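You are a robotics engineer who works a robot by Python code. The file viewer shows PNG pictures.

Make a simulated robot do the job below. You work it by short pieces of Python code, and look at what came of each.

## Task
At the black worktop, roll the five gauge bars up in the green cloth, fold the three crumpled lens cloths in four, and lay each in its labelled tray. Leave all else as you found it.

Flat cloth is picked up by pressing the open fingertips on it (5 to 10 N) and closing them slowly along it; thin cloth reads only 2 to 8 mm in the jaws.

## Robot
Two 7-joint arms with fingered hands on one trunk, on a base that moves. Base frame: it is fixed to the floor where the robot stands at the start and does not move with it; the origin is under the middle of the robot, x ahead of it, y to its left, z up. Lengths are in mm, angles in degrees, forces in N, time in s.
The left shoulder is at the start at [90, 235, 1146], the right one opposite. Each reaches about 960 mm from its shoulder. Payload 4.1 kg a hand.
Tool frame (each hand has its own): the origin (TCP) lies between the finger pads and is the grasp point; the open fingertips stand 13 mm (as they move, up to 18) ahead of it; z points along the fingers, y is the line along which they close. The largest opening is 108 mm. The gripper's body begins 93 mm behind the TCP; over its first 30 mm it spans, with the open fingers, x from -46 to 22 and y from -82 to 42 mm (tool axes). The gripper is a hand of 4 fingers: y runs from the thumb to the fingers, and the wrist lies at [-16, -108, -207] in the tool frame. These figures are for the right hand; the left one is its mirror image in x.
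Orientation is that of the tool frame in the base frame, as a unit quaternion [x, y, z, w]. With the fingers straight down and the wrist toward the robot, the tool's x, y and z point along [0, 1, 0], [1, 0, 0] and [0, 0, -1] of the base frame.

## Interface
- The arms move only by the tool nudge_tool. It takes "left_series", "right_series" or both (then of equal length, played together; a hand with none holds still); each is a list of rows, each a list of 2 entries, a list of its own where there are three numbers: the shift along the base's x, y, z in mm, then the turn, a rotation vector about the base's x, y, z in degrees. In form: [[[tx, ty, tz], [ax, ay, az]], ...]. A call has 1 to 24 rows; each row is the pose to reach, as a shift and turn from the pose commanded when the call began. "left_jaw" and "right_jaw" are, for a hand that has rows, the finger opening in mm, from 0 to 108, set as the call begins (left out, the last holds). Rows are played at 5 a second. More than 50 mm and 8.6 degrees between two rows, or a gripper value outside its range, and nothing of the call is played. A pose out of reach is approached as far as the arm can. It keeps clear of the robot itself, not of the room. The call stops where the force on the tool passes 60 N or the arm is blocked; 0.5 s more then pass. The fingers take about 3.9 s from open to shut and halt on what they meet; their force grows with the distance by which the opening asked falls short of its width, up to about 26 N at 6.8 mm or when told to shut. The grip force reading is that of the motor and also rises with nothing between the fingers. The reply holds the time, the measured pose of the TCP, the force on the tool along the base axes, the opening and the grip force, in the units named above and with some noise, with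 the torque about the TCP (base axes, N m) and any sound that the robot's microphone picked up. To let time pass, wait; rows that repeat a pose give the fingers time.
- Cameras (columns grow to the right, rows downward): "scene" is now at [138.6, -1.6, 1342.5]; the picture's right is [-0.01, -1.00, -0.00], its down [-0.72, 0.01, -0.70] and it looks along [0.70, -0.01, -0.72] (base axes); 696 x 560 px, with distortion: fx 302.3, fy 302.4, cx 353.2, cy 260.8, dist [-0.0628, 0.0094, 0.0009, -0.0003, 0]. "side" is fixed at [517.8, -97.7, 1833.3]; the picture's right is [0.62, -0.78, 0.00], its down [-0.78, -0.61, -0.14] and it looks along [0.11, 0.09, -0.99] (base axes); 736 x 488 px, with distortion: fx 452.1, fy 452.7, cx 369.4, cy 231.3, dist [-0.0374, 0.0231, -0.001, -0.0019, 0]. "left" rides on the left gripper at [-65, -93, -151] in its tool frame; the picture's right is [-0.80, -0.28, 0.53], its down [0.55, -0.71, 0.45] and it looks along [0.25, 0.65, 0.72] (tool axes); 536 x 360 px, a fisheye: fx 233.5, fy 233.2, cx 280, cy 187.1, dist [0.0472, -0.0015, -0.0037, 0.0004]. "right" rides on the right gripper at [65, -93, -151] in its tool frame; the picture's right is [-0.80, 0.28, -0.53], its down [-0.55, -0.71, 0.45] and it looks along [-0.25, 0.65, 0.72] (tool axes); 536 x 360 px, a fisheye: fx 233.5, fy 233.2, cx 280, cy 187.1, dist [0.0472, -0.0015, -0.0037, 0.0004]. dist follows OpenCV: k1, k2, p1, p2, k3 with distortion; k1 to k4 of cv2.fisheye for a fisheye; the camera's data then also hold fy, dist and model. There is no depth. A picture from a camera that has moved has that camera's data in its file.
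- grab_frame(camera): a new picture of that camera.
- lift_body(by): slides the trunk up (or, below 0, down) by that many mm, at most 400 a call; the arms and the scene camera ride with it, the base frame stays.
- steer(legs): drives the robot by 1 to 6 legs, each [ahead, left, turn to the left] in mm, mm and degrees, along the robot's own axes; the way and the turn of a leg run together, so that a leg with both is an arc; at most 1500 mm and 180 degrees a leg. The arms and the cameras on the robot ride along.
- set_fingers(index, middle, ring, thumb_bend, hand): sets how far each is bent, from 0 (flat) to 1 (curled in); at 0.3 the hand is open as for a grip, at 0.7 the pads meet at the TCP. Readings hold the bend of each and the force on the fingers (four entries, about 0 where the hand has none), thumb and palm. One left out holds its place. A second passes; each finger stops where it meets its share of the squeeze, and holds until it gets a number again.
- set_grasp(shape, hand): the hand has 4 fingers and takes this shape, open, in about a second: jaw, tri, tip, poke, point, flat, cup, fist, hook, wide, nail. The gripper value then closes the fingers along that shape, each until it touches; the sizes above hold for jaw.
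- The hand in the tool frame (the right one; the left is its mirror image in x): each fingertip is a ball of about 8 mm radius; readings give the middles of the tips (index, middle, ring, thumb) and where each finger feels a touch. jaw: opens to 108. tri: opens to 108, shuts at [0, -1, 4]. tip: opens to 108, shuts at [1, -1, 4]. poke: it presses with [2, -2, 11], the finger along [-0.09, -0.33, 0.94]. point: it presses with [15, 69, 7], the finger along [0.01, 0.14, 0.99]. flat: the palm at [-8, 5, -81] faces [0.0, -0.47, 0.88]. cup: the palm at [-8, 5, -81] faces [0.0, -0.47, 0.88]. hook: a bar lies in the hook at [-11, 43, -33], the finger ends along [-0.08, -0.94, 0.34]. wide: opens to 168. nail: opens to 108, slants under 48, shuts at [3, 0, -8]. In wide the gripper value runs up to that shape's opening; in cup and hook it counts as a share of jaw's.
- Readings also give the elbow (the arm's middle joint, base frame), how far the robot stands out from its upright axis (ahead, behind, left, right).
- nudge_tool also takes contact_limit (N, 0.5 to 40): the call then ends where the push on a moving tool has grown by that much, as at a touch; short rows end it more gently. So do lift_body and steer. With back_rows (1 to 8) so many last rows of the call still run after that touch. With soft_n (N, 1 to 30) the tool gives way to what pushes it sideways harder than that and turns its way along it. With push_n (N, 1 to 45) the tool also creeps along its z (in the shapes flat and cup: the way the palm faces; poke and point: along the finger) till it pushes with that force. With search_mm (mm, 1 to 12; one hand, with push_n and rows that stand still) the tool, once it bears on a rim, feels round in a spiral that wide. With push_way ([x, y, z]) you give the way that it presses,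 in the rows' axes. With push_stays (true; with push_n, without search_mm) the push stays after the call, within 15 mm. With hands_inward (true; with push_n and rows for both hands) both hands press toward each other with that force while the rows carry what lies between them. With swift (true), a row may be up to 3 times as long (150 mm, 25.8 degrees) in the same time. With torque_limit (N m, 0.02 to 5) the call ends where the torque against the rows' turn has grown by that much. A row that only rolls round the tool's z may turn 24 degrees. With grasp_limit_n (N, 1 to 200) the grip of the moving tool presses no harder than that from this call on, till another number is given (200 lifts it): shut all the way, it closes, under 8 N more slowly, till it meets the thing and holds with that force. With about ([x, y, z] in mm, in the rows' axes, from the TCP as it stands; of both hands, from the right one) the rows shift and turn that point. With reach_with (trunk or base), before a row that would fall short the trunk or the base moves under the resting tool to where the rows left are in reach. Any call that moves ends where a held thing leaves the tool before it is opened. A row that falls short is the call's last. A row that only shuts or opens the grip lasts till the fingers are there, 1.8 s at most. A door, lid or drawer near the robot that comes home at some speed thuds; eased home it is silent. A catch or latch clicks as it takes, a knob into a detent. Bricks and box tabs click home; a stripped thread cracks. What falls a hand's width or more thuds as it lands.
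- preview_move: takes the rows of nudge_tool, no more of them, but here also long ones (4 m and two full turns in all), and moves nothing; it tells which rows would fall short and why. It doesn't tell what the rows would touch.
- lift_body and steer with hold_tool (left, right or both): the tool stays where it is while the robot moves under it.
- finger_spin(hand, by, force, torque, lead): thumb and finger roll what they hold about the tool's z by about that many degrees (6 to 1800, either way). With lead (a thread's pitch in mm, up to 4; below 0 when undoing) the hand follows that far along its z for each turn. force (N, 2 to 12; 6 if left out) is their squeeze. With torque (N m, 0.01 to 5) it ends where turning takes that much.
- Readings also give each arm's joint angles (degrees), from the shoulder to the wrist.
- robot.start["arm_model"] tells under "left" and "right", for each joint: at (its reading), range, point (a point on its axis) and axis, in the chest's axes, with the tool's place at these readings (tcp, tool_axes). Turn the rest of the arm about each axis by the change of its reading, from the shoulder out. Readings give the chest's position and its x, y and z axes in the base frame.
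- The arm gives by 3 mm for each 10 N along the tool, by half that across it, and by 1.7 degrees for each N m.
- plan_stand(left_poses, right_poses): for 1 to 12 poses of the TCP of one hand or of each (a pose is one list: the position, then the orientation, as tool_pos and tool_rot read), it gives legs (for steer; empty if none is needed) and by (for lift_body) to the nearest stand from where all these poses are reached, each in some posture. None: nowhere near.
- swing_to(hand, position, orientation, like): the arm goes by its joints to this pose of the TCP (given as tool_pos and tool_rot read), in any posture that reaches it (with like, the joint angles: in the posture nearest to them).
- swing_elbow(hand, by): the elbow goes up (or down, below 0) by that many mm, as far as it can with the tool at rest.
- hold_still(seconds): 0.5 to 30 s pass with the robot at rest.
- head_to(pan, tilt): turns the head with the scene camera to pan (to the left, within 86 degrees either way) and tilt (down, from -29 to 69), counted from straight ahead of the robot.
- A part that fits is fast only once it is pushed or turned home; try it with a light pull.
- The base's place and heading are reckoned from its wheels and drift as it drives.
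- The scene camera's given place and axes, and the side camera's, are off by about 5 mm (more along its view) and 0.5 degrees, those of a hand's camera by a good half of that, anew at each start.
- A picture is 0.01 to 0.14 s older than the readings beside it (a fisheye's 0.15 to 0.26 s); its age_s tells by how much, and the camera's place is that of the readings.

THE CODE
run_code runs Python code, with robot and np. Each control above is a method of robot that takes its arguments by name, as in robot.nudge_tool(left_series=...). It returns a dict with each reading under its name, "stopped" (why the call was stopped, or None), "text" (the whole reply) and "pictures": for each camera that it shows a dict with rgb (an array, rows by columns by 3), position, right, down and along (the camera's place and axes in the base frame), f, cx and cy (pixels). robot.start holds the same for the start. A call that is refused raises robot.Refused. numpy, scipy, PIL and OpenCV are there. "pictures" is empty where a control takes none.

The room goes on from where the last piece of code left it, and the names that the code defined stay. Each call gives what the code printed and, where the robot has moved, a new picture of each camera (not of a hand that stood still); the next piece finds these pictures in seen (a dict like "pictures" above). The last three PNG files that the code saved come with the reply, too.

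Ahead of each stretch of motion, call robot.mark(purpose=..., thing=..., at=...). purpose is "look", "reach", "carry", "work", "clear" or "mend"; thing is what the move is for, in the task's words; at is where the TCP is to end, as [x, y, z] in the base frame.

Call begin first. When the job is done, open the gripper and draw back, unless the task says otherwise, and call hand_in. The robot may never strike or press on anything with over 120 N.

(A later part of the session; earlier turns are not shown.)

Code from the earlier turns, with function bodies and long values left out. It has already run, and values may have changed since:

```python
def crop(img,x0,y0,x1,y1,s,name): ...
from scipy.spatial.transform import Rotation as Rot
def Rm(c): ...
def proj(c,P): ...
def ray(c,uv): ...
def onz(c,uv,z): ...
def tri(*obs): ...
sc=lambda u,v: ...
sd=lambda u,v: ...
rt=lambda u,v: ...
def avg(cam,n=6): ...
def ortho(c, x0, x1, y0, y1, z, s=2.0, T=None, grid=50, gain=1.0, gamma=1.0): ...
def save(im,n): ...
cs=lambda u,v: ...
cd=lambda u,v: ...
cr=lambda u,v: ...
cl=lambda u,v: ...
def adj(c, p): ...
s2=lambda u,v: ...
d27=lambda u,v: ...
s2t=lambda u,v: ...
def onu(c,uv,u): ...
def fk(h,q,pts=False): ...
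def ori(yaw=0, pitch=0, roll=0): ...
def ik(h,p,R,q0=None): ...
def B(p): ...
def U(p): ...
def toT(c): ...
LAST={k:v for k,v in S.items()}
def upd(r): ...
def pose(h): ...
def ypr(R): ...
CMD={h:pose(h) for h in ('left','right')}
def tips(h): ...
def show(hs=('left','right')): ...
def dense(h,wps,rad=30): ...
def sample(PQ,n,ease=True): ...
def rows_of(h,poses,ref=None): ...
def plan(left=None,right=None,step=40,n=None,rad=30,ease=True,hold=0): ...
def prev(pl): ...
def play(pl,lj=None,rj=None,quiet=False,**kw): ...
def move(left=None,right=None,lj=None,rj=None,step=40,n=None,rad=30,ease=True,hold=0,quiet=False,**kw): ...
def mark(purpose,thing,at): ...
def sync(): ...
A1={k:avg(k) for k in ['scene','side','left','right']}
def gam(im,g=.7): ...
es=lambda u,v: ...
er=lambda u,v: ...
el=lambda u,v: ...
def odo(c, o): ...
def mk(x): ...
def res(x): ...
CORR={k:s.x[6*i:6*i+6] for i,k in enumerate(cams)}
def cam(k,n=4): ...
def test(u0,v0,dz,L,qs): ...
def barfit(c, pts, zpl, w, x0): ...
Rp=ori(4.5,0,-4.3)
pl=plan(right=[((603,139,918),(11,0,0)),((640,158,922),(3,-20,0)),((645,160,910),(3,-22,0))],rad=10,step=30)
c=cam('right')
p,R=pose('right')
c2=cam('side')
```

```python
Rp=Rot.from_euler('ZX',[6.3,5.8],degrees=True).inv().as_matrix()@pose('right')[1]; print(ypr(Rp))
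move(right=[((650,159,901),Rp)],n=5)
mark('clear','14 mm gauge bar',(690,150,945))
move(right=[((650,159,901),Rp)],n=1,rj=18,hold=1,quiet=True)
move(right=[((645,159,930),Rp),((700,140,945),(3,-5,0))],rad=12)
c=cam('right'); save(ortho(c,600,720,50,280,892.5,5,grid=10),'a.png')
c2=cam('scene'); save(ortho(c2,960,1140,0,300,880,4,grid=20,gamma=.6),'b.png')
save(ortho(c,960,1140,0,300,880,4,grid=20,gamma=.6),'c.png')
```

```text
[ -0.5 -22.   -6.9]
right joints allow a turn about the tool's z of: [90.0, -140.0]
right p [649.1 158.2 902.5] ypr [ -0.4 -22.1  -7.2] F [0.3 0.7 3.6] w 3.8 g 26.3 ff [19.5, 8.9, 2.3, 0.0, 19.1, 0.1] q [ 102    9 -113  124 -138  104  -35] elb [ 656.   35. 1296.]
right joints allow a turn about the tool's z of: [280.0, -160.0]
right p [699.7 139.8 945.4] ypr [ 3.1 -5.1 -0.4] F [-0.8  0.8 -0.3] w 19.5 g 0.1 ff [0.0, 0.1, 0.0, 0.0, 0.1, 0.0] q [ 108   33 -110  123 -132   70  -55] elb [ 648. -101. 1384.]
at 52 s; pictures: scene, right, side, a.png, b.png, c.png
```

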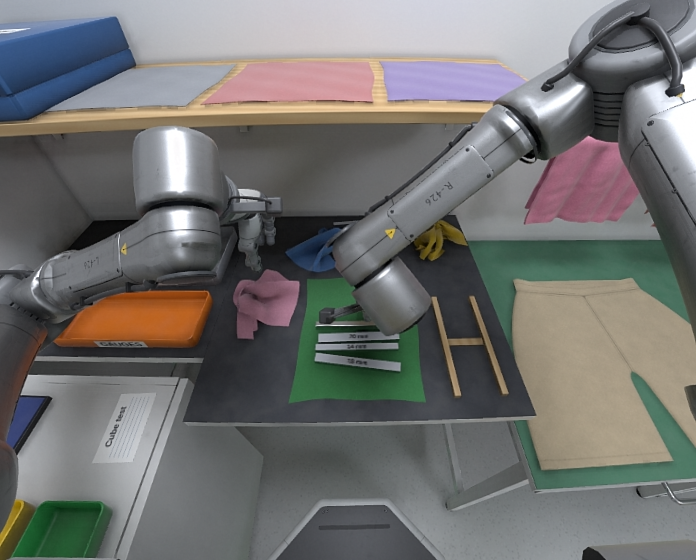

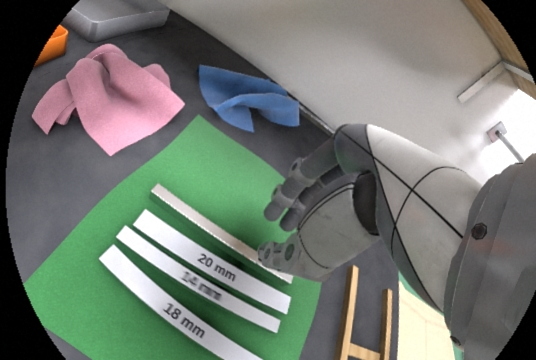

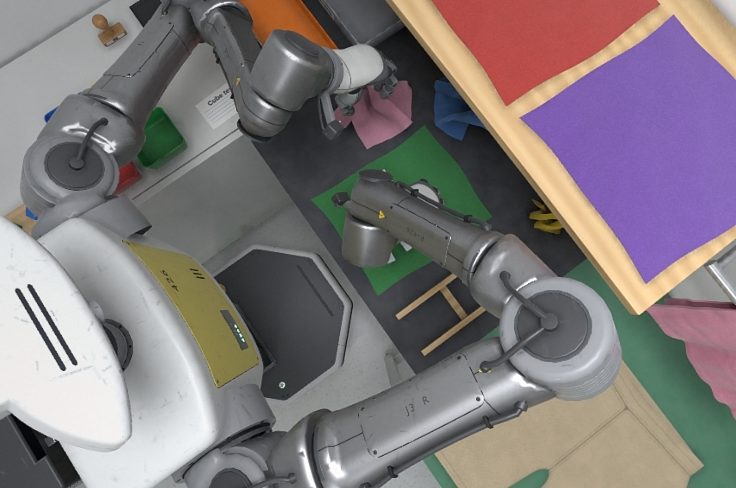

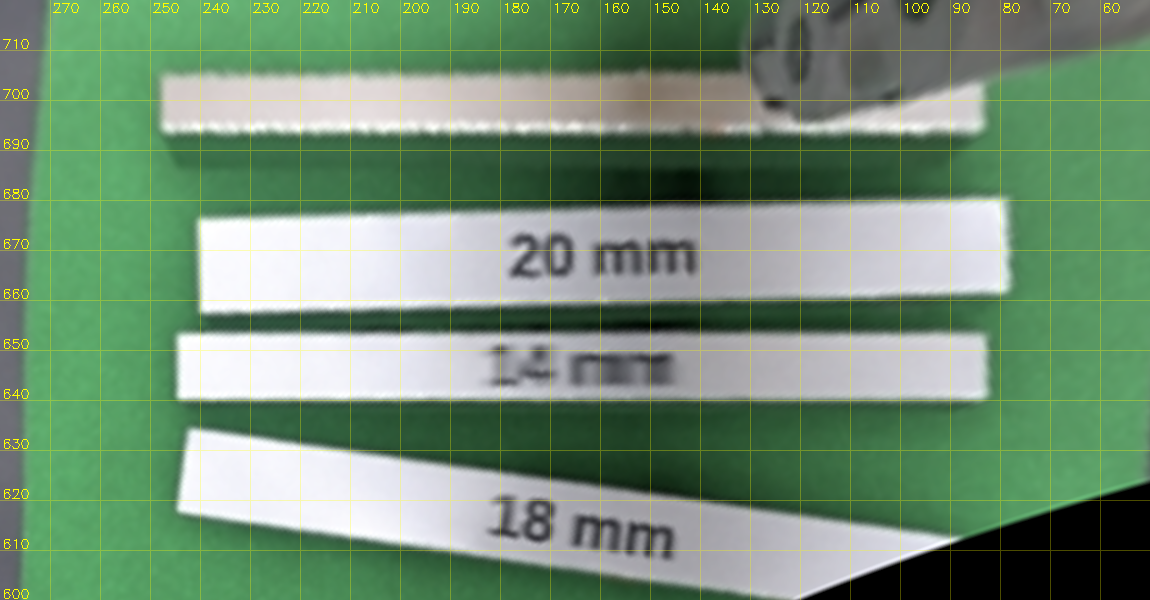

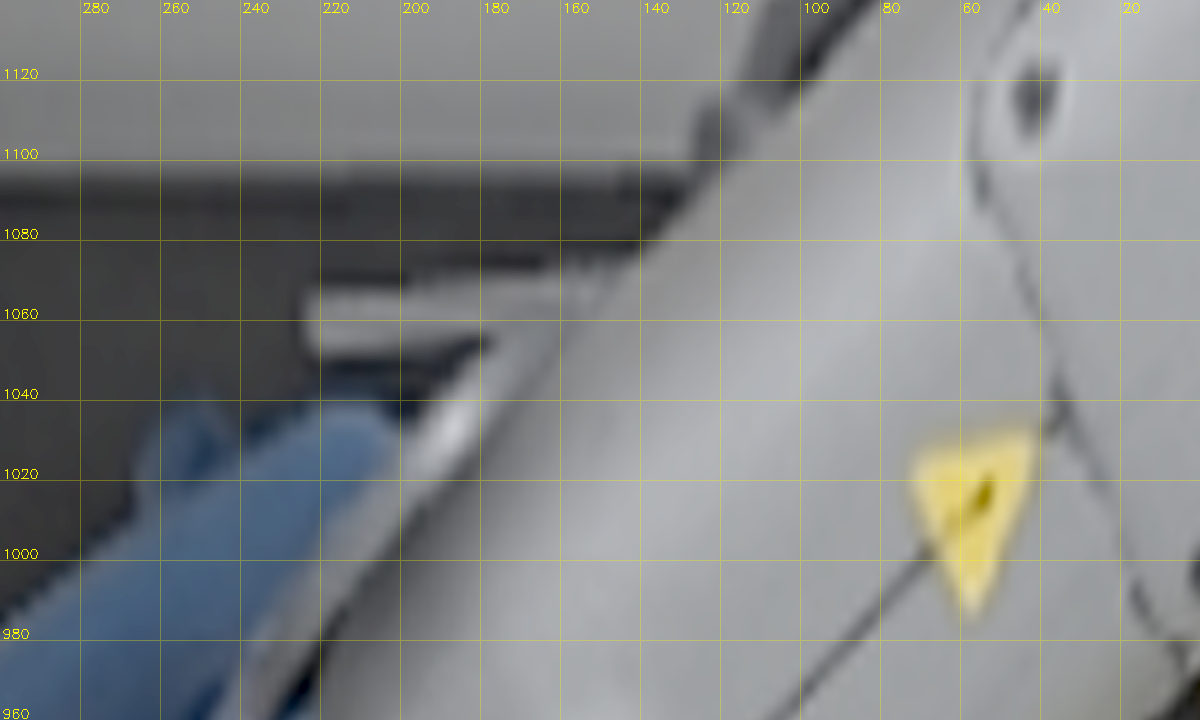

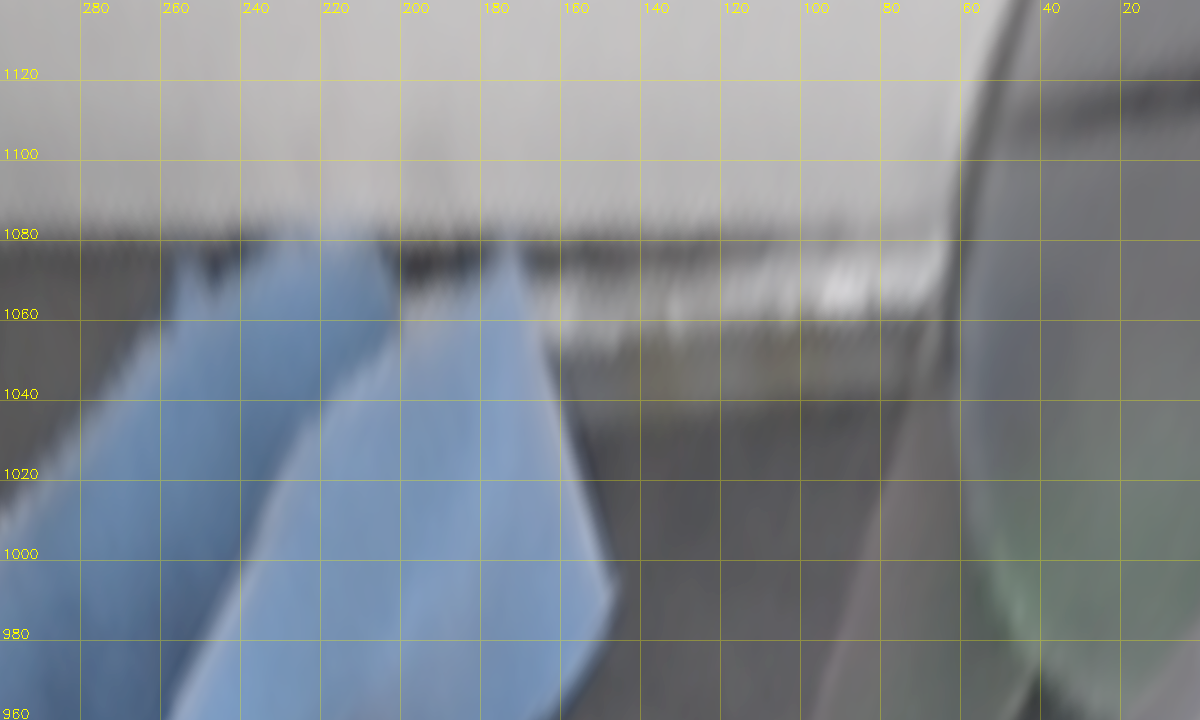

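```python
save(ortho(c,580,720,50,280,883.5,5,grid=10),'a.png')
save(ortho(c2,580,720,50,280,883.5,5,grid=10),'b.png')
c3=cam('left'); save(ortho(c3,580,720,50,280,883.5,5,grid=10),'c.png')
```

```text
at 52 s; pictures: a.png, b.png, c.png
```

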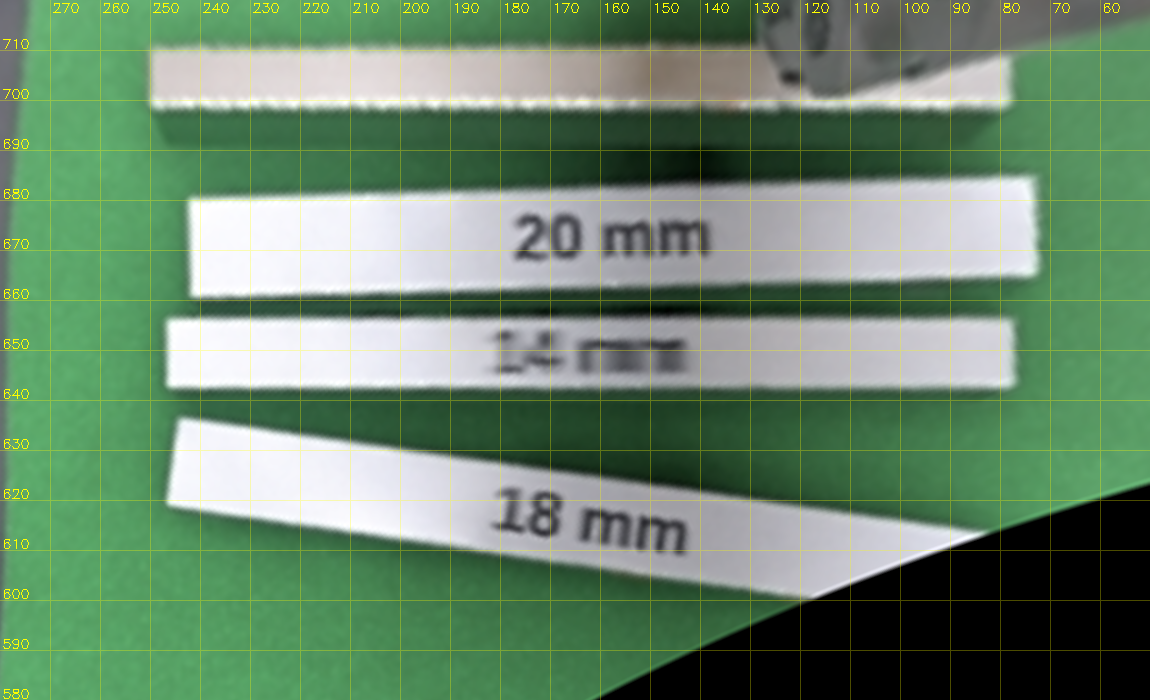

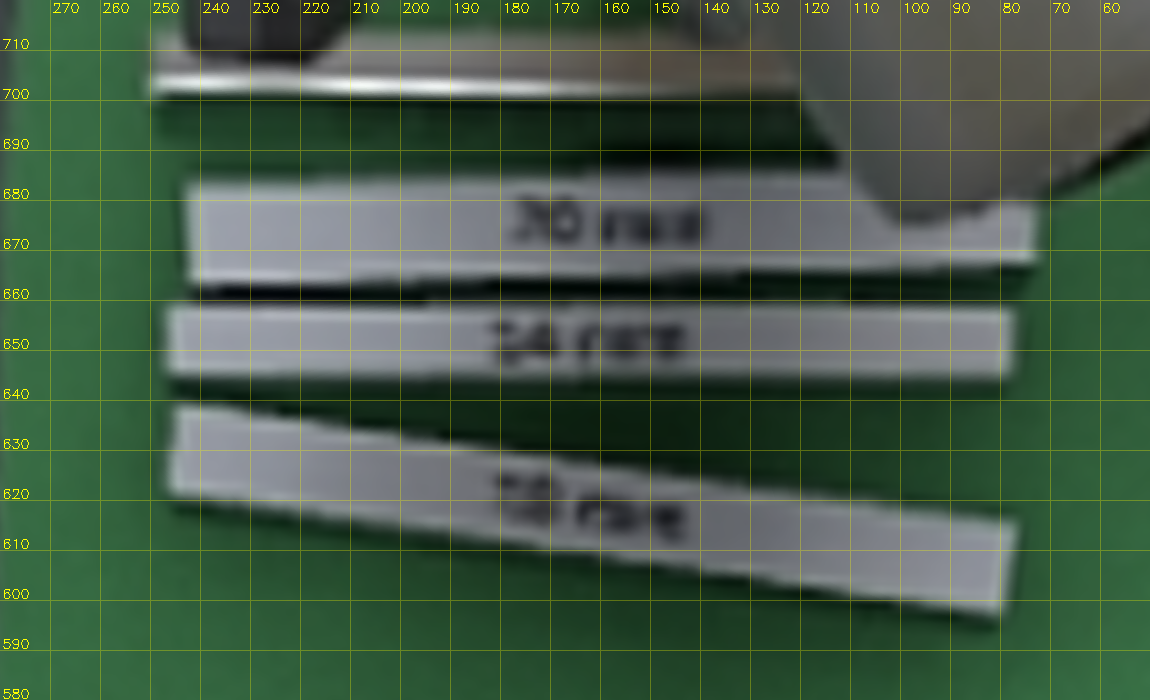

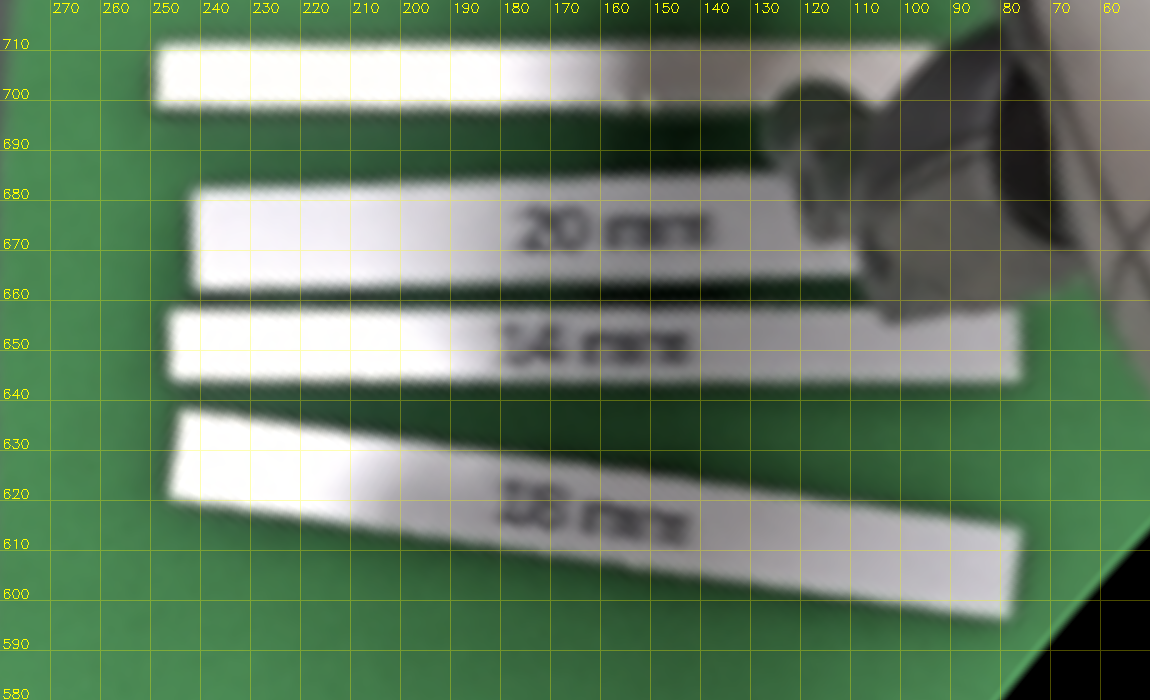

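```python
mark('mend','18 mm gauge bar',(615.3,162,885))
o=(-8.2,0,4)
pl=plan(right=[((625,160,935),o),((615.3,162,915),o),((615.3,162,900),o)],rad=12,step=30); prev(pl)
play(pl,rj=22)
r=move(right=[((615.3,162,885),o)],n=4,ease=False,contact_limit=8)
print(tips('right'))
```

```text
preview: every row is in reach
right fingertips at the last pose, as now bent (base frame): [[657.0, -12.0, 896.0], [651.0, -28.0, 894.0], [644.0, -44.0, 898.0], [623.0, -5.0, 897.0]]
right joints allow a turn about the tool's z of: [270.0, -180.0]
right p [615.  161.6 899.6] ypr [-8.   0.2  3.8] F [0.6 0.6 2. ] w 23.5 g 0.0 ff [0.0, 0.0, 0.0, 0.0, 0.0, 0.0] q [ 100   23 -106  127 -130   83  -36] elb [ 666.  -52. 1317.]
right joints allow a turn about the tool's z of: [270.0, -180.0]
right p [614.8 161.4 886.1] ypr [-8.   0.   3.7] F [0.6 1.8 4.9] w 23.4 g 0.1 ff [0.0, 3.5, 0.0, 0.0, 0.0, 0.0] q [  98   22 -107  126 -132   83  -36] elb [ 668.  -49. 1305.]
[[634.5 167.3 882.5]
 [631.2 150.2 882. ]
 [629.8 132.  884.5]
 [595.8 163.4 883.2]]
at 54 s; pictures: scene, right, side
```

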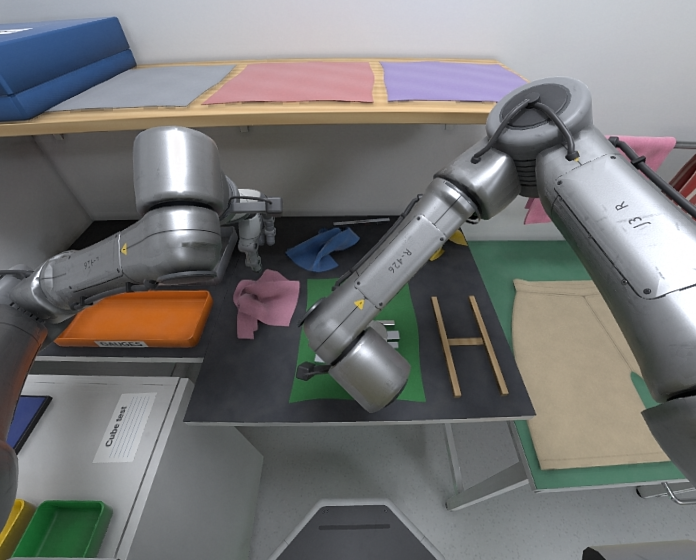

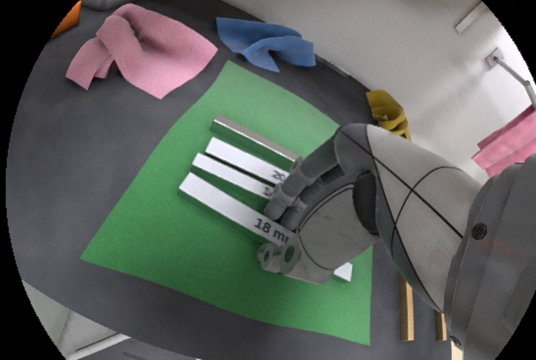

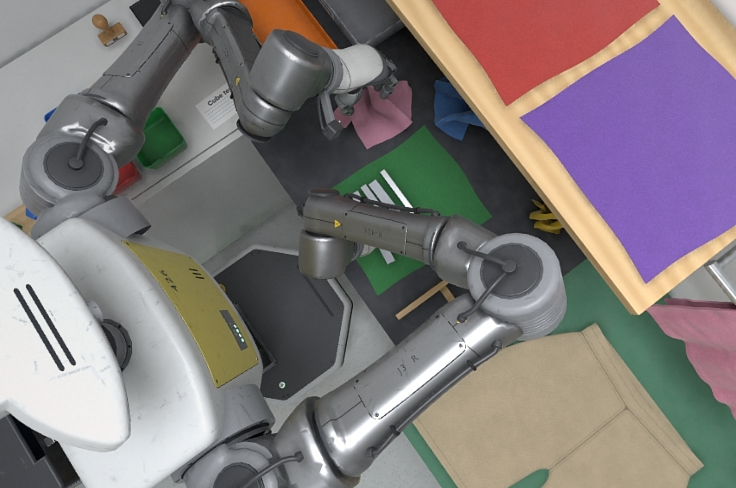

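```python
move(right=[((616.5,161.5,886.3),o)],n=1,rj=0,hold=5,grasp_limit_n=14)
print(LAST.get('right_touch'))
mark('carry','18 mm gauge bar',(673,160,898.5))
move(right=[((617,161.5,915),o),((665,160,916),(0,0,4)),((673,160,908),(1,0,4))],rad=8,step=25)
print(LAST.get('right_touch'))
c=cam('right'); p,R=pose('right'); save(ortho(c,620,720,50,280,p[2]-2,5,grid=10),'a.png')
```

```text
right joints allow a turn about the tool's z of: [270.0, -180.0]
right p [616.  161.3 886.1] ypr [-8.   0.1  3.8] F [0.5 1.2 1. ] w 14.7 g 14.0 ff [7.0, 4.0, 2.1, 0.0, 13.4, 0.0] q [  99   22 -107  126 -132   83  -36] elb [ 668.  -50. 1305.]
[[8.8, 8.8, 3.3], [-9.0, 8.0, 4.1], [-27.4, 6.4, 2.1], [-0.7, -10.6, 3.8]]
right joints allow a turn about the tool's z of: [280.0, -170.0]
right p [672.7 159.1 908.2] ypr [1.2 0.1 3.6] F [-1.   1.9  0.2] w 13.4 g 14.1 ff [6.7, 3.9, 1.5, 0.0, 12.3, 0.1] q [ 103   30 -109  122 -133   69  -51] elb [ 659.  -92. 1348.]
[[8.0, 9.4, 3.6], [-9.7, 7.8, 4.9], [-26.7, 5.7, 3.0], [-0.8, -9.6, 3.8]]
at 58 s; pictures: scene, right, side, a.png
```

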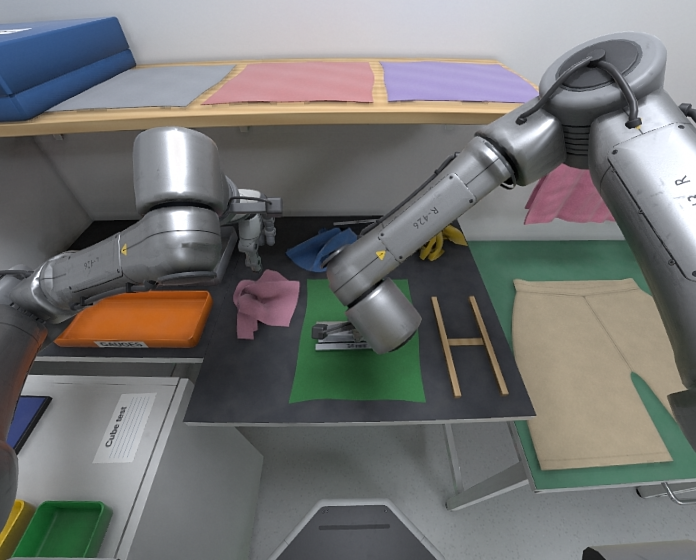

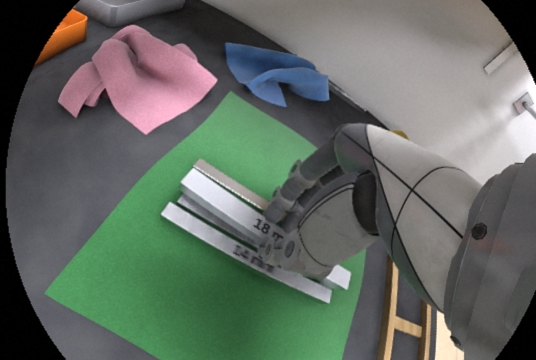

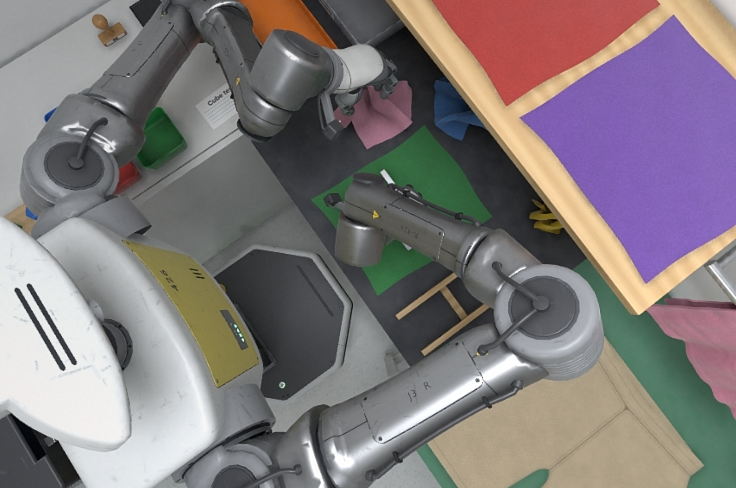

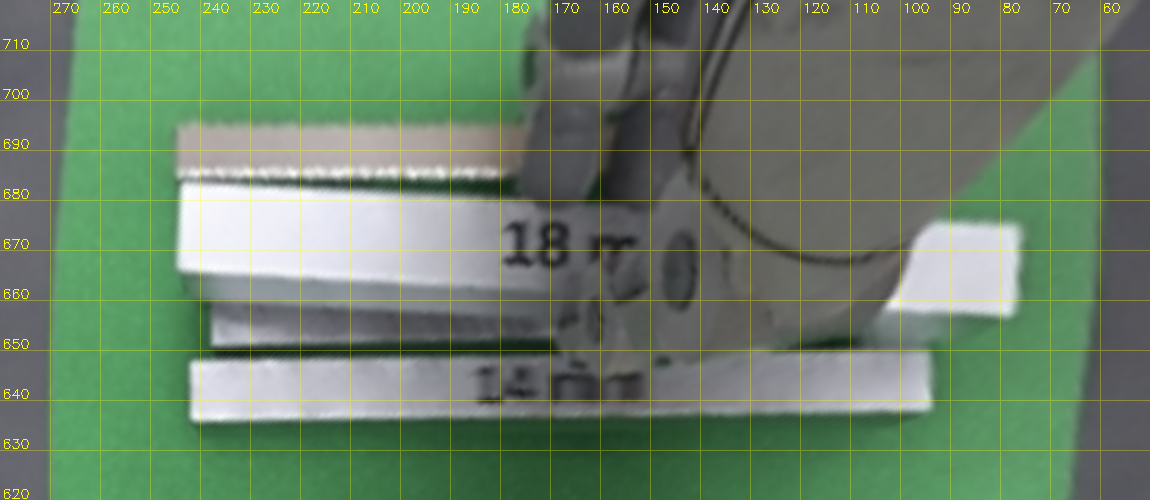

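```python
o=(5.2,0,4)
move(right=[((673.5,159.5,902),o)],n=2,quiet=True)
r=move(right=[((673.5,159.5,896),o)],n=4,ease=False,contact_limit=6)
mark('clear','18 mm gauge bar',(673,160,918))
p=CMD['right'][0]+[0,0,.5]
move(right=[(p,o)],n=1,rj=22,hold=1)
move(right=[((673.5,159.5,916),(2,0,4))],n=3,quiet=True)
mark('work','gauge bars',(672,160,887))
move(right=[((672,160,914),(0.5,0,4))],n=1,rj=86)
c=cam('right'); save(ortho(c,620,730,50,280,883.7,5,grid=10),'a.png'); print(tips('right'))
```

```text
right joints allow a turn about the tool's z of: [280.0, -170.0]
right p [673.1 158.7 897.5] ypr [5.4 0.2 4.1] F [-0.   2.7  4.3] w 13.3 g 13.5 ff [7.8, 3.9, 1.9, 0.0, 13.9, 0.0] q [ 102   30 -110  122 -136   66  -53] elb [ 660.  -98. 1341.]
right joints allow a turn about the tool's z of: [280.0, -170.0]
right p [673.1 158.9 896.3] ypr [5.3 0.3 4. ] F [-0.2  1.7 -0.8] w 22.5 g 0.1 ff [0.0, 0.1, 0.0, 0.0, 0.0, 0.1] q [ 102   30 -110  122 -136   66  -53] elb [ 661.  -98. 1340.]
right joints allow a turn about the tool's z of: [280.0, -170.0]
right p [671.4 159.  913.8] ypr [0.7 0.  3.9] F [-0.7  0.4 -0.4] w 43.3 g 0.1 ff [0.0, 0.0, 0.0, 0.0, 0.1, 0.0] q [ 103   30 -109  122 -132   69  -50] elb [ 659.  -94. 1350.]
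[[702.4 168.3 909.4]
 [702.1 149.4 909.2]
 [703.2 131.8 910.7]
 [640.8 155.5 910.6]]
at 63 s; pictures: scene, right, side, a.png
```

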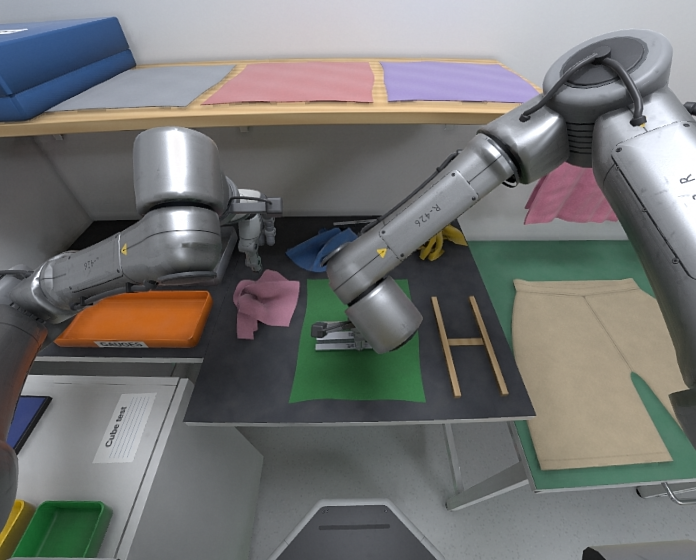

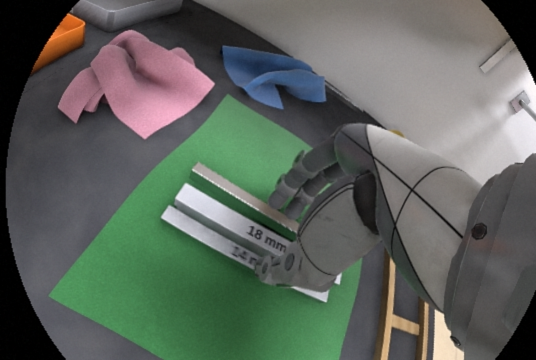

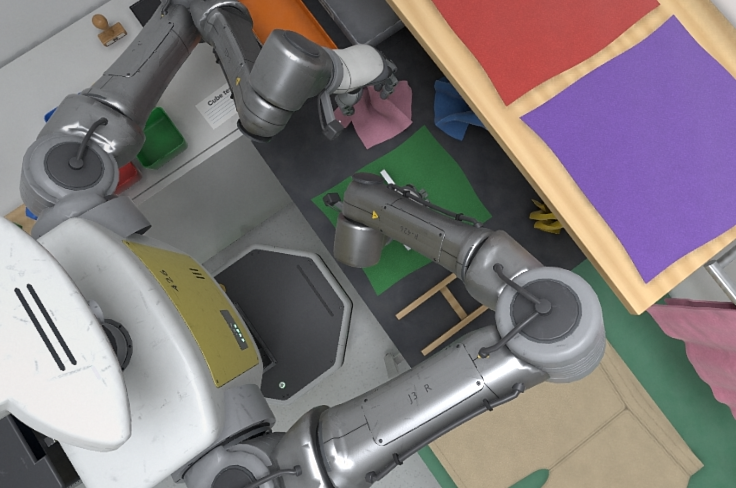

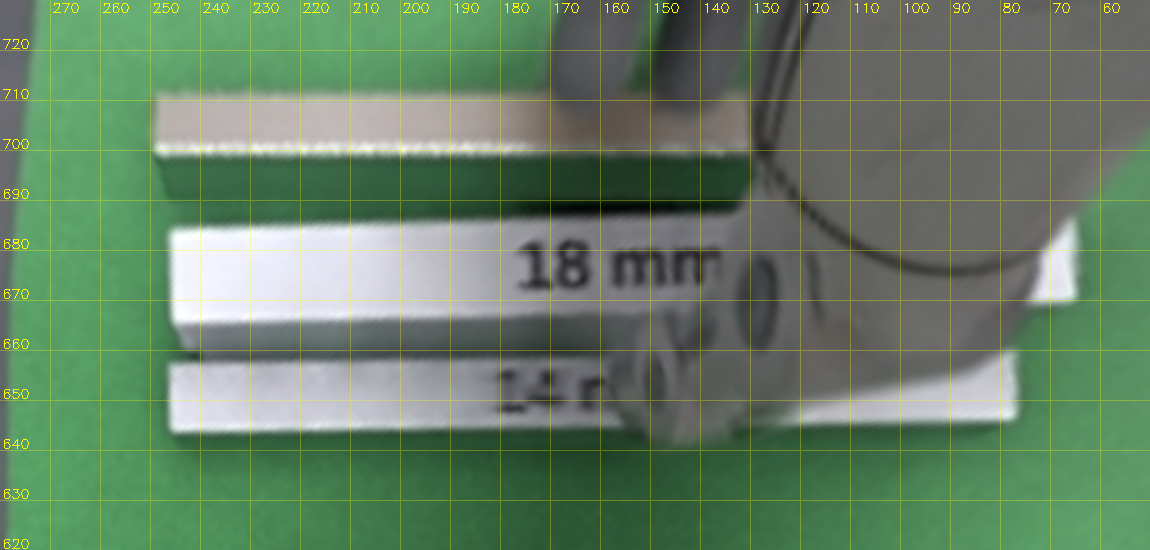

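```python
o=(0.5,0,4)
move(right=[CMD['right']],n=1,rj=86)
move(right=[((672,162,887.5),o)],n=4,quiet=True)
move(right=[CMD['right']],n=1,rj=38,hold=3,grasp_limit_n=12)
print(tips('right'))
c=cam('right'); save(ortho(c,620,730,50,280,883.7,5,grid=10),'a.png')
```

```text
right joints allow a turn about the tool's z of: [280.0, -170.0]
right p [671.3 158.9 913.7] ypr [0.7 0.  3.8] F [-0.7  0.4 -0.5] w 88.3 g 0.1 ff [0.0, 0.1, 0.0, 0.0, 0.0, 0.1] q [ 103   30 -109  122 -132   69  -50] elb [ 659.  -94. 1350.]
right joints allow a turn about the tool's z of: [280.0, -170.0]
right p [671.6 161.5 887.2] ypr [0.7 0.1 3.8] F [-0.1  2.1  0.9] w 41.0 g 11.8 ff [5.6, 3.5, 1.4, 0.0, 10.3, 0.0] q [ 100   28 -110  120 -135   70  -49] elb [ 664.  -88. 1326.]
[[697.3 170.4 883.3]
 [699.5 152.  883.1]
 [699.  134.1 885.1]
 [639.8 158.4 884.5]]
at 68 s; pictures: scene, right, side, a.png
```

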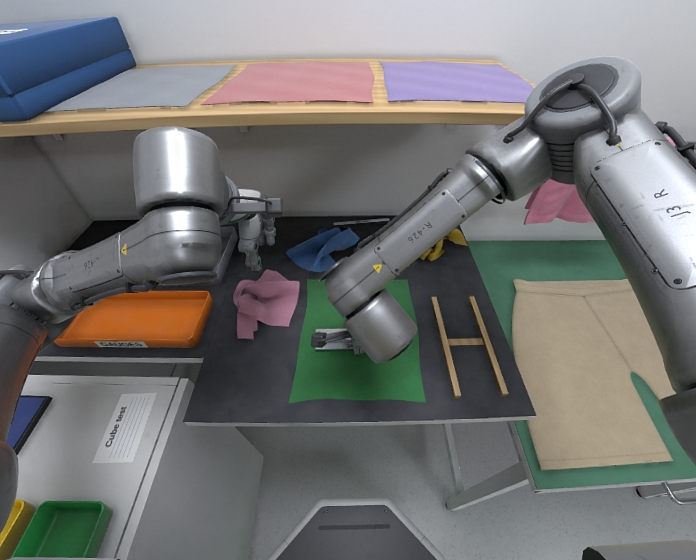

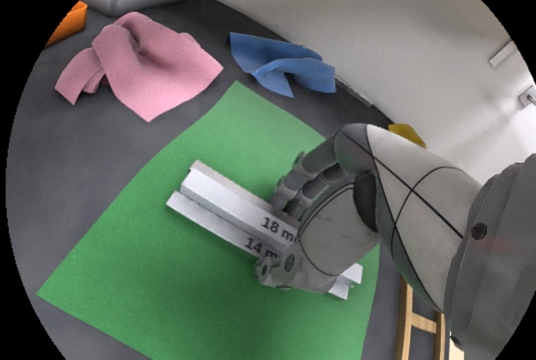

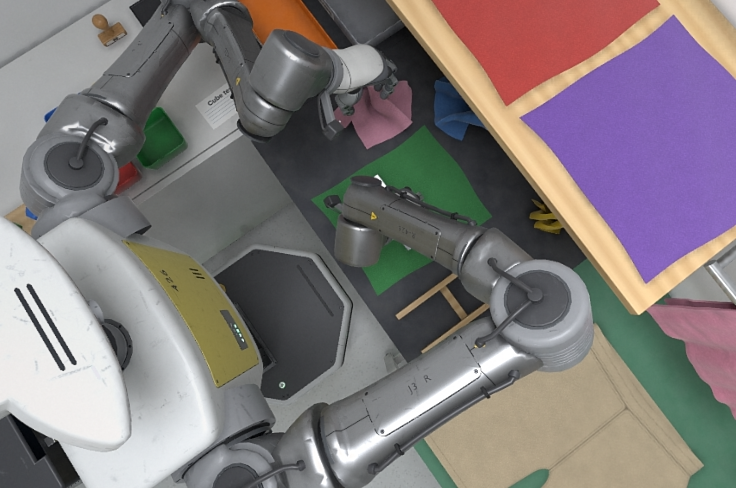

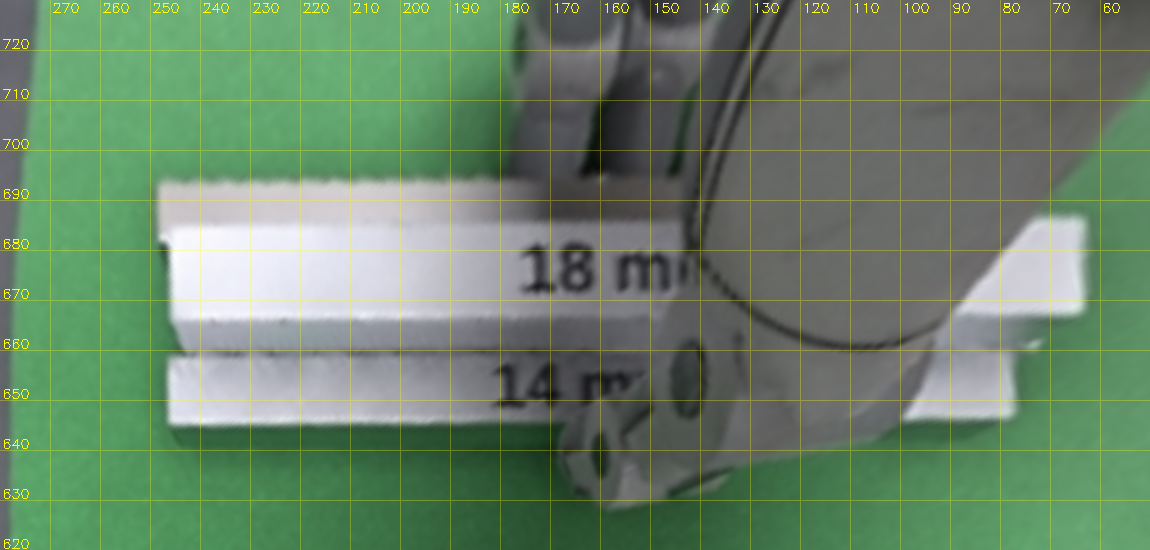

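```python
def toolray(h,c,uv,x):
    p,R=pose(h); o,v=ray(c,uv); o=R.T@(o-p); v=R.T@v; return o+v*(x-o[0])/v[0]
for nm,q in [('PIP',(900,195)),('PIPout',(925,140)),('DIP',(778,350)),('MCP',(1170,20)),('thIP',(772,628)),('thMCP',(897,637))]:
    uv=(140+q[0]/6,140+q[1]/6); print(nm,[toolray('right',c,uv,x) for x in (10,18)])
c3=cam('left'); crop(c3['rgb'],380,130,536,300,7,'a.png')
p,R=pose('right')
for y,z in [(27,4),(40,-20),(50,-45),(50,-70),(42,-95)]:
    print(y,z,(proj(c3,p+R@np.array([10,y,z]))-[380,130])*7)
# far bar from all the views so far
cs1=toT(adj(A1['scene'],CORR['scene']))
for k in ('right','left','scene'):
    cc=toT(adj(A1[k],CORR[k])); ims=ortho(cc,1020,1120,20,260,883,4,grid=10,gamma=.6)
    o_=ims if k=='right' else np.vstack([o_,ims])
save(o_,'b.png')
```

```text
PIP [array([10. , 59.4, -4.8]), array([ 18. ,  36.8, -26.1])]
PIPout [array([10. , 71.5, -6.5]), array([ 18. ,  47.2, -27.6])]
DIP [array([10. , 41.7, 22.1]), array([18. , 21.7, -3.2])]
MCP [array([ 10. ,  43.5, -68.9]), array([ 18. ,  23.3, -80.9])]
thIP [array([ 10. , -22.9, -16.3]), array([ 18. , -33.4, -36. ])]
thMCP [array([ 10. , -33. , -46.1]), array([ 18. , -42. , -61.4])]
27 4 [434.6 691.4]
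40 -20 [410.  600.9]
50 -45 [390.5 510.7]
50 -70 [400.3 449.9]
42 -95 [440.5 414.1]
at 68 s; pictures: a.png, b.png
```

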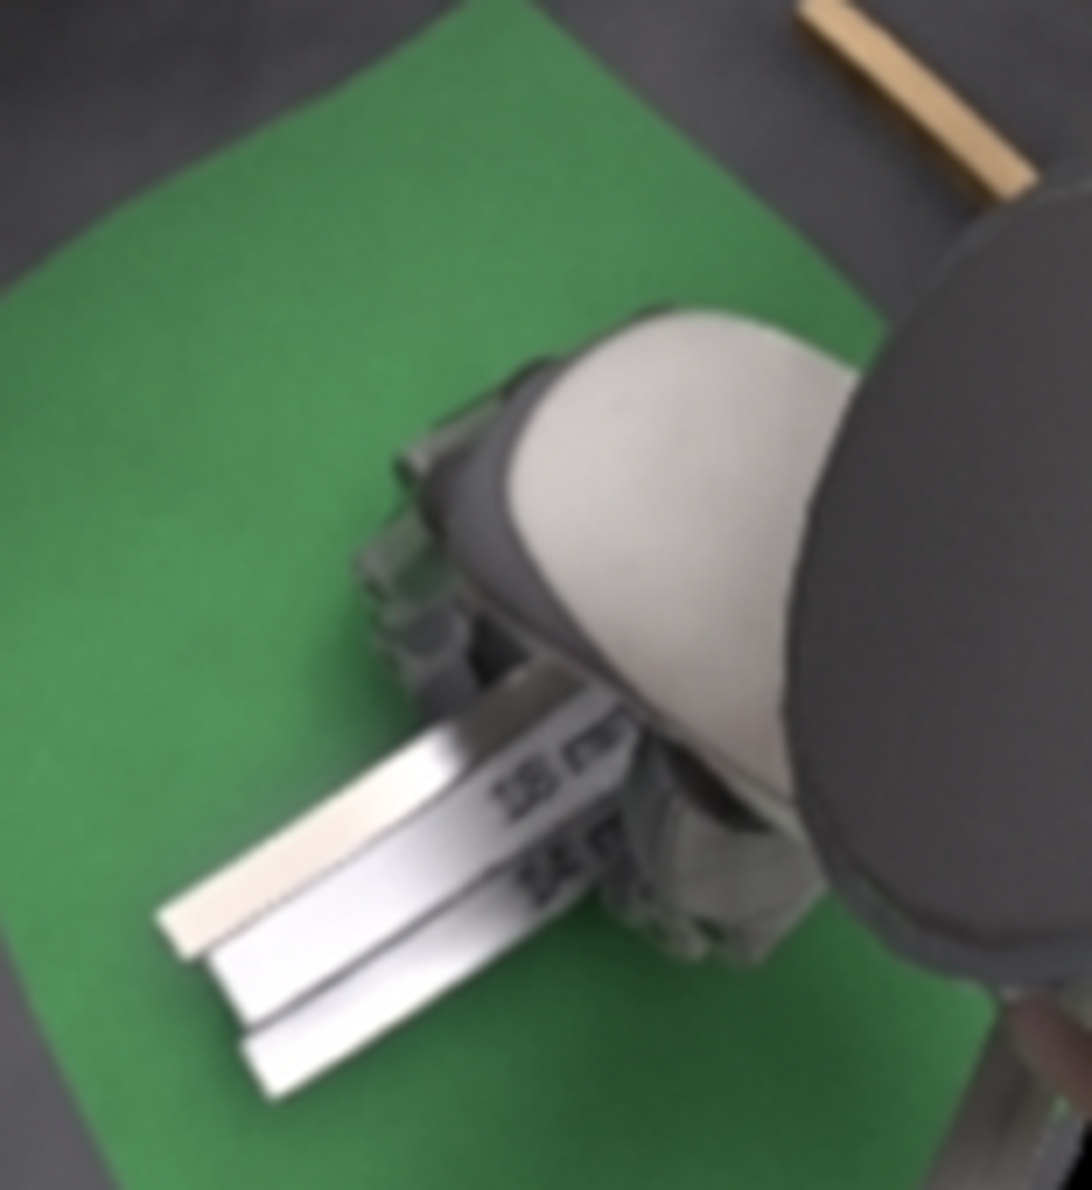

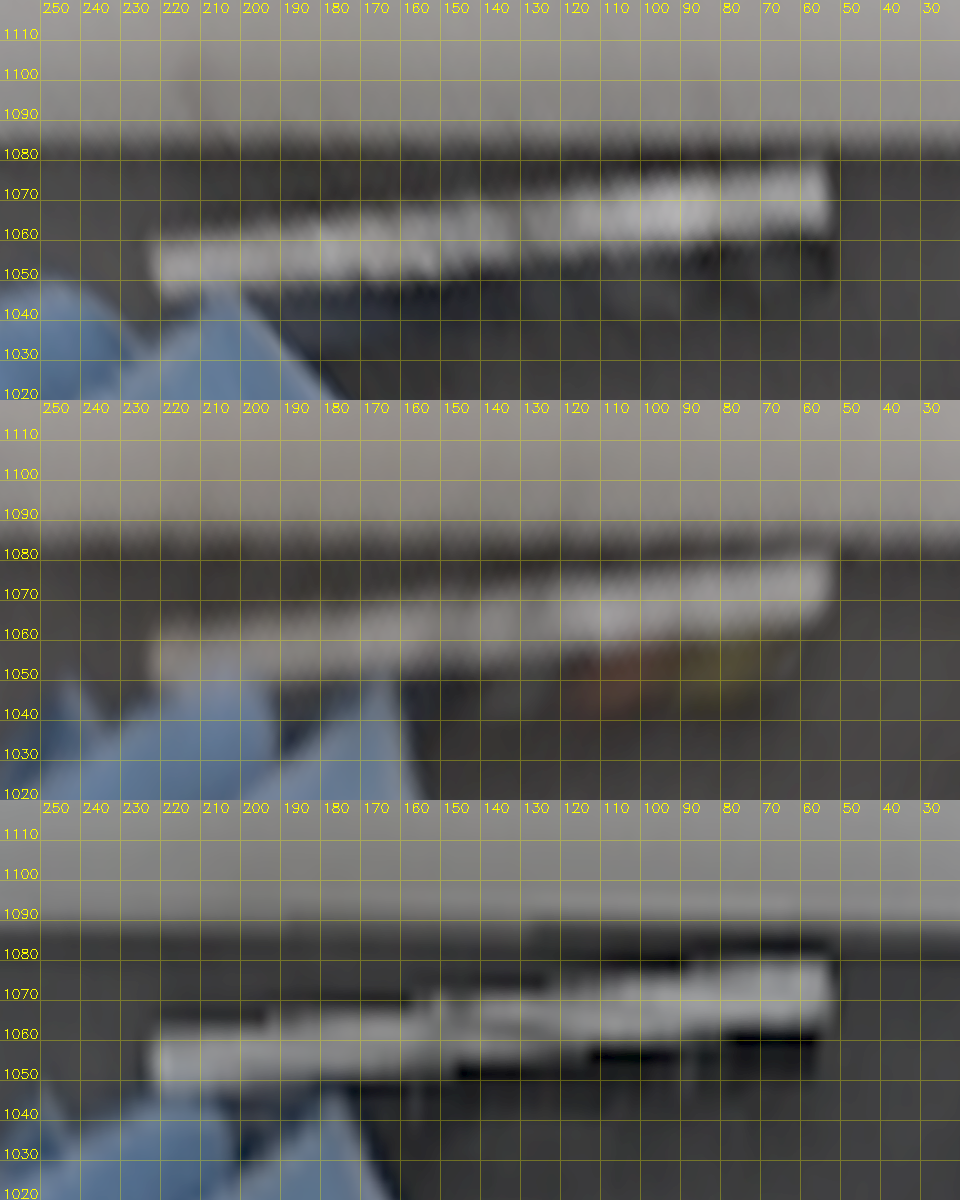

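```python
mark('clear','gauge bars',(700,158,935))
move(right=[CMD['right']],n=1,rj=60,quiet=True)
move(right=[((672,162,925),o),((720,152,940),(3,0,4))],rad=12,quiet=True)
mark('reach','12 mm gauge bar',(1025,134,884))
r=upd(robot.swing_elbow(hand='right',by=-220)); sync(); show(['right'])
o=(6,0,4)
pl=plan(right=[((1000,131,940),o),((1018,133,915),o)],rad=15); prev(pl)
play(pl,rj=90)
c=cam('right'); save(ortho(c,960,1130,20,280,883,4,grid=10,gamma=.6),'a.png'); print(tips('right'))
```

```text
right p [719.7 150.3 939.6] ypr [2.9 0.1 3.7] F [ 0.2  0.8 -1. ] w 59.2 g 0.0 ff [0.1, 0.0, 0.2, 0.0, 0.0, 0.1] q [  66   39  -64  119 -139   90  -95] elb [ 625. -219. 1154.]
preview: every row is in reach
right fingertips at the last pose, as now bent (base frame): [[1057.0, -148.0, 912.0], [1054.0, -165.0, 911.0], [1053.0, -185.0, 913.0], [980.0, -148.0, 912.0]]
right joints allow a turn about the tool's z of: [60.0, -10.0]
right p [1017.9  134.5  915.3] ypr [ 6.3 -0.2  4. ] F [-0.2  1.1 -0.7] w 91.4 g 0.2 ff [0.1, 0.1, 0.1, 0.0, 0.0, 0.0] q [  73   26  -61   49 -123   54 -144] elb [ 657. -123. 1165.]
[[1068.5  149.4  912.9]
 [1071.8  131.2  911.3]
 [1074.   112.7  913.4]
 [ 965.8  122.8  911.9]]
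at 76 s; pictures: scene, right, side, a.png
```

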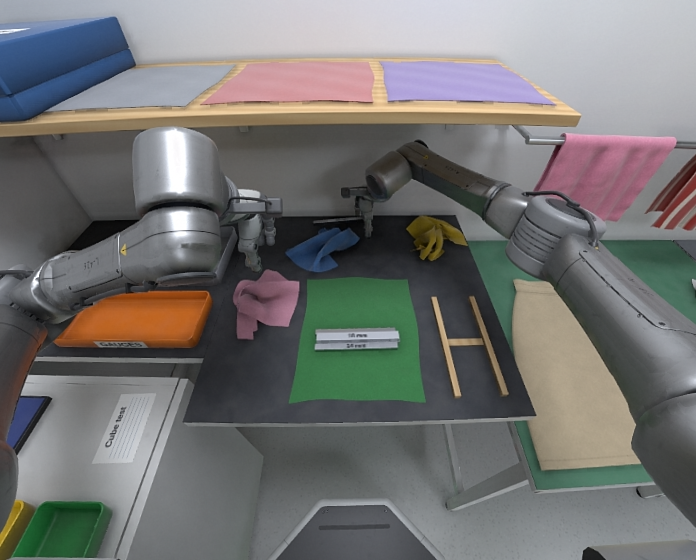

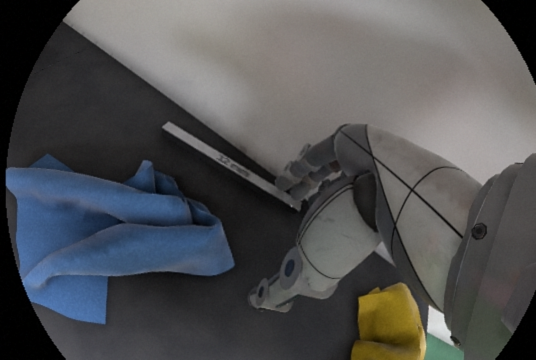

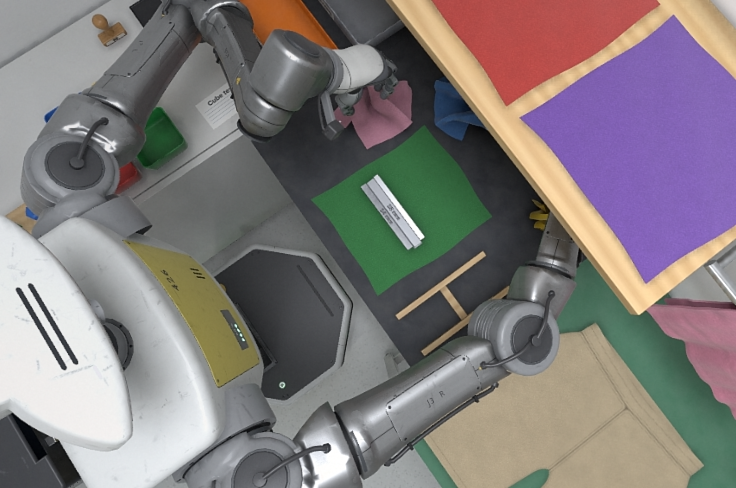

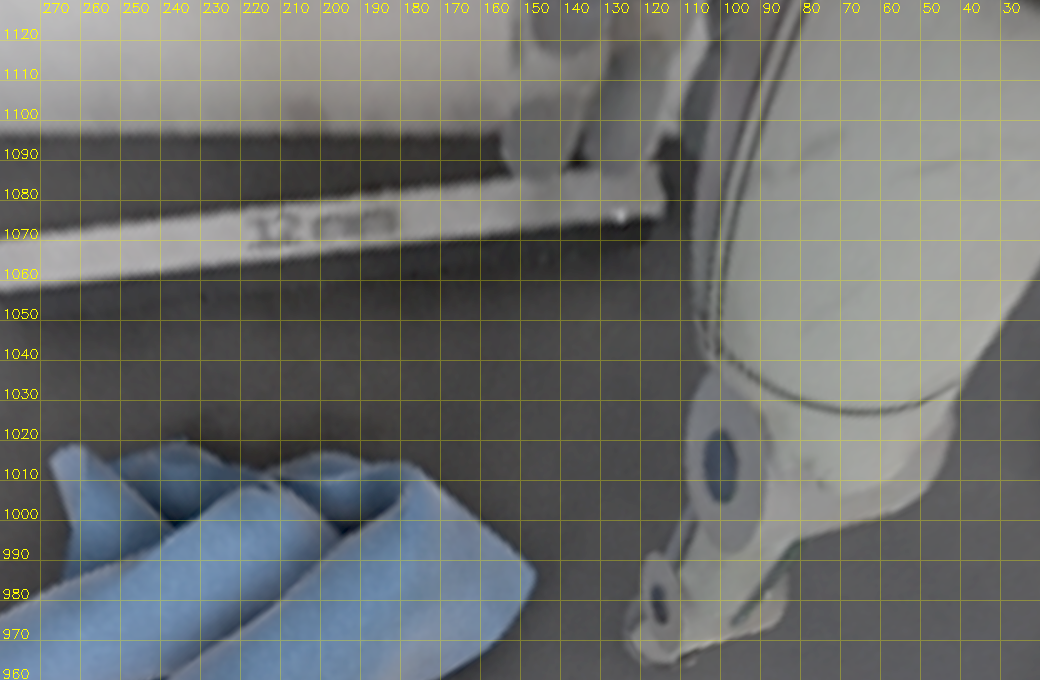

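```python
o=(6,0,1)
mark('work','12 mm gauge bar',(990,75,895))
move(right=[((1026,139,903),o)],n=3,quiet=True)
r=move(right=[((1026,139,890),o)],n=4,ease=False,contact_limit=5)
print(tips('right'))
c=cam('right'); save(ortho(c,960,1130,40,300,883,4,grid=10,gamma=.6),'a.png')
```

```text
STOPPED: stopped in row 4 (right hand): the force on the tool changed by as much as was asked; the commanded pose now lies on the row's line, as far along as the tool got
right joints allow a turn about the tool's z of: [50.0, -10.0]|stopped in row 4 (right hand): the force on the tool changed by as much as was asked; the commanded pose now lies on the row's line, as far along as the tool got
right p [1027.   140.5  895.6] ypr [ 6.4 -0.5  1.1] F [-0.5  1.7  1.9] w 91.3 g 0.0 ff [0.0, 1.8, 0.1, 0.0, 0.1, 0.0] q [  74   22  -62   43 -125   52 -145] elb [ 658.  -97. 1162.]
[[1077.6  155.4  892.9]
 [1080.8  136.7  892.7]
 [1083.1  118.7  895.3]
 [ 974.9  128.6  892.2]]
at 78 s; pictures: scene, right, side, a.png
```

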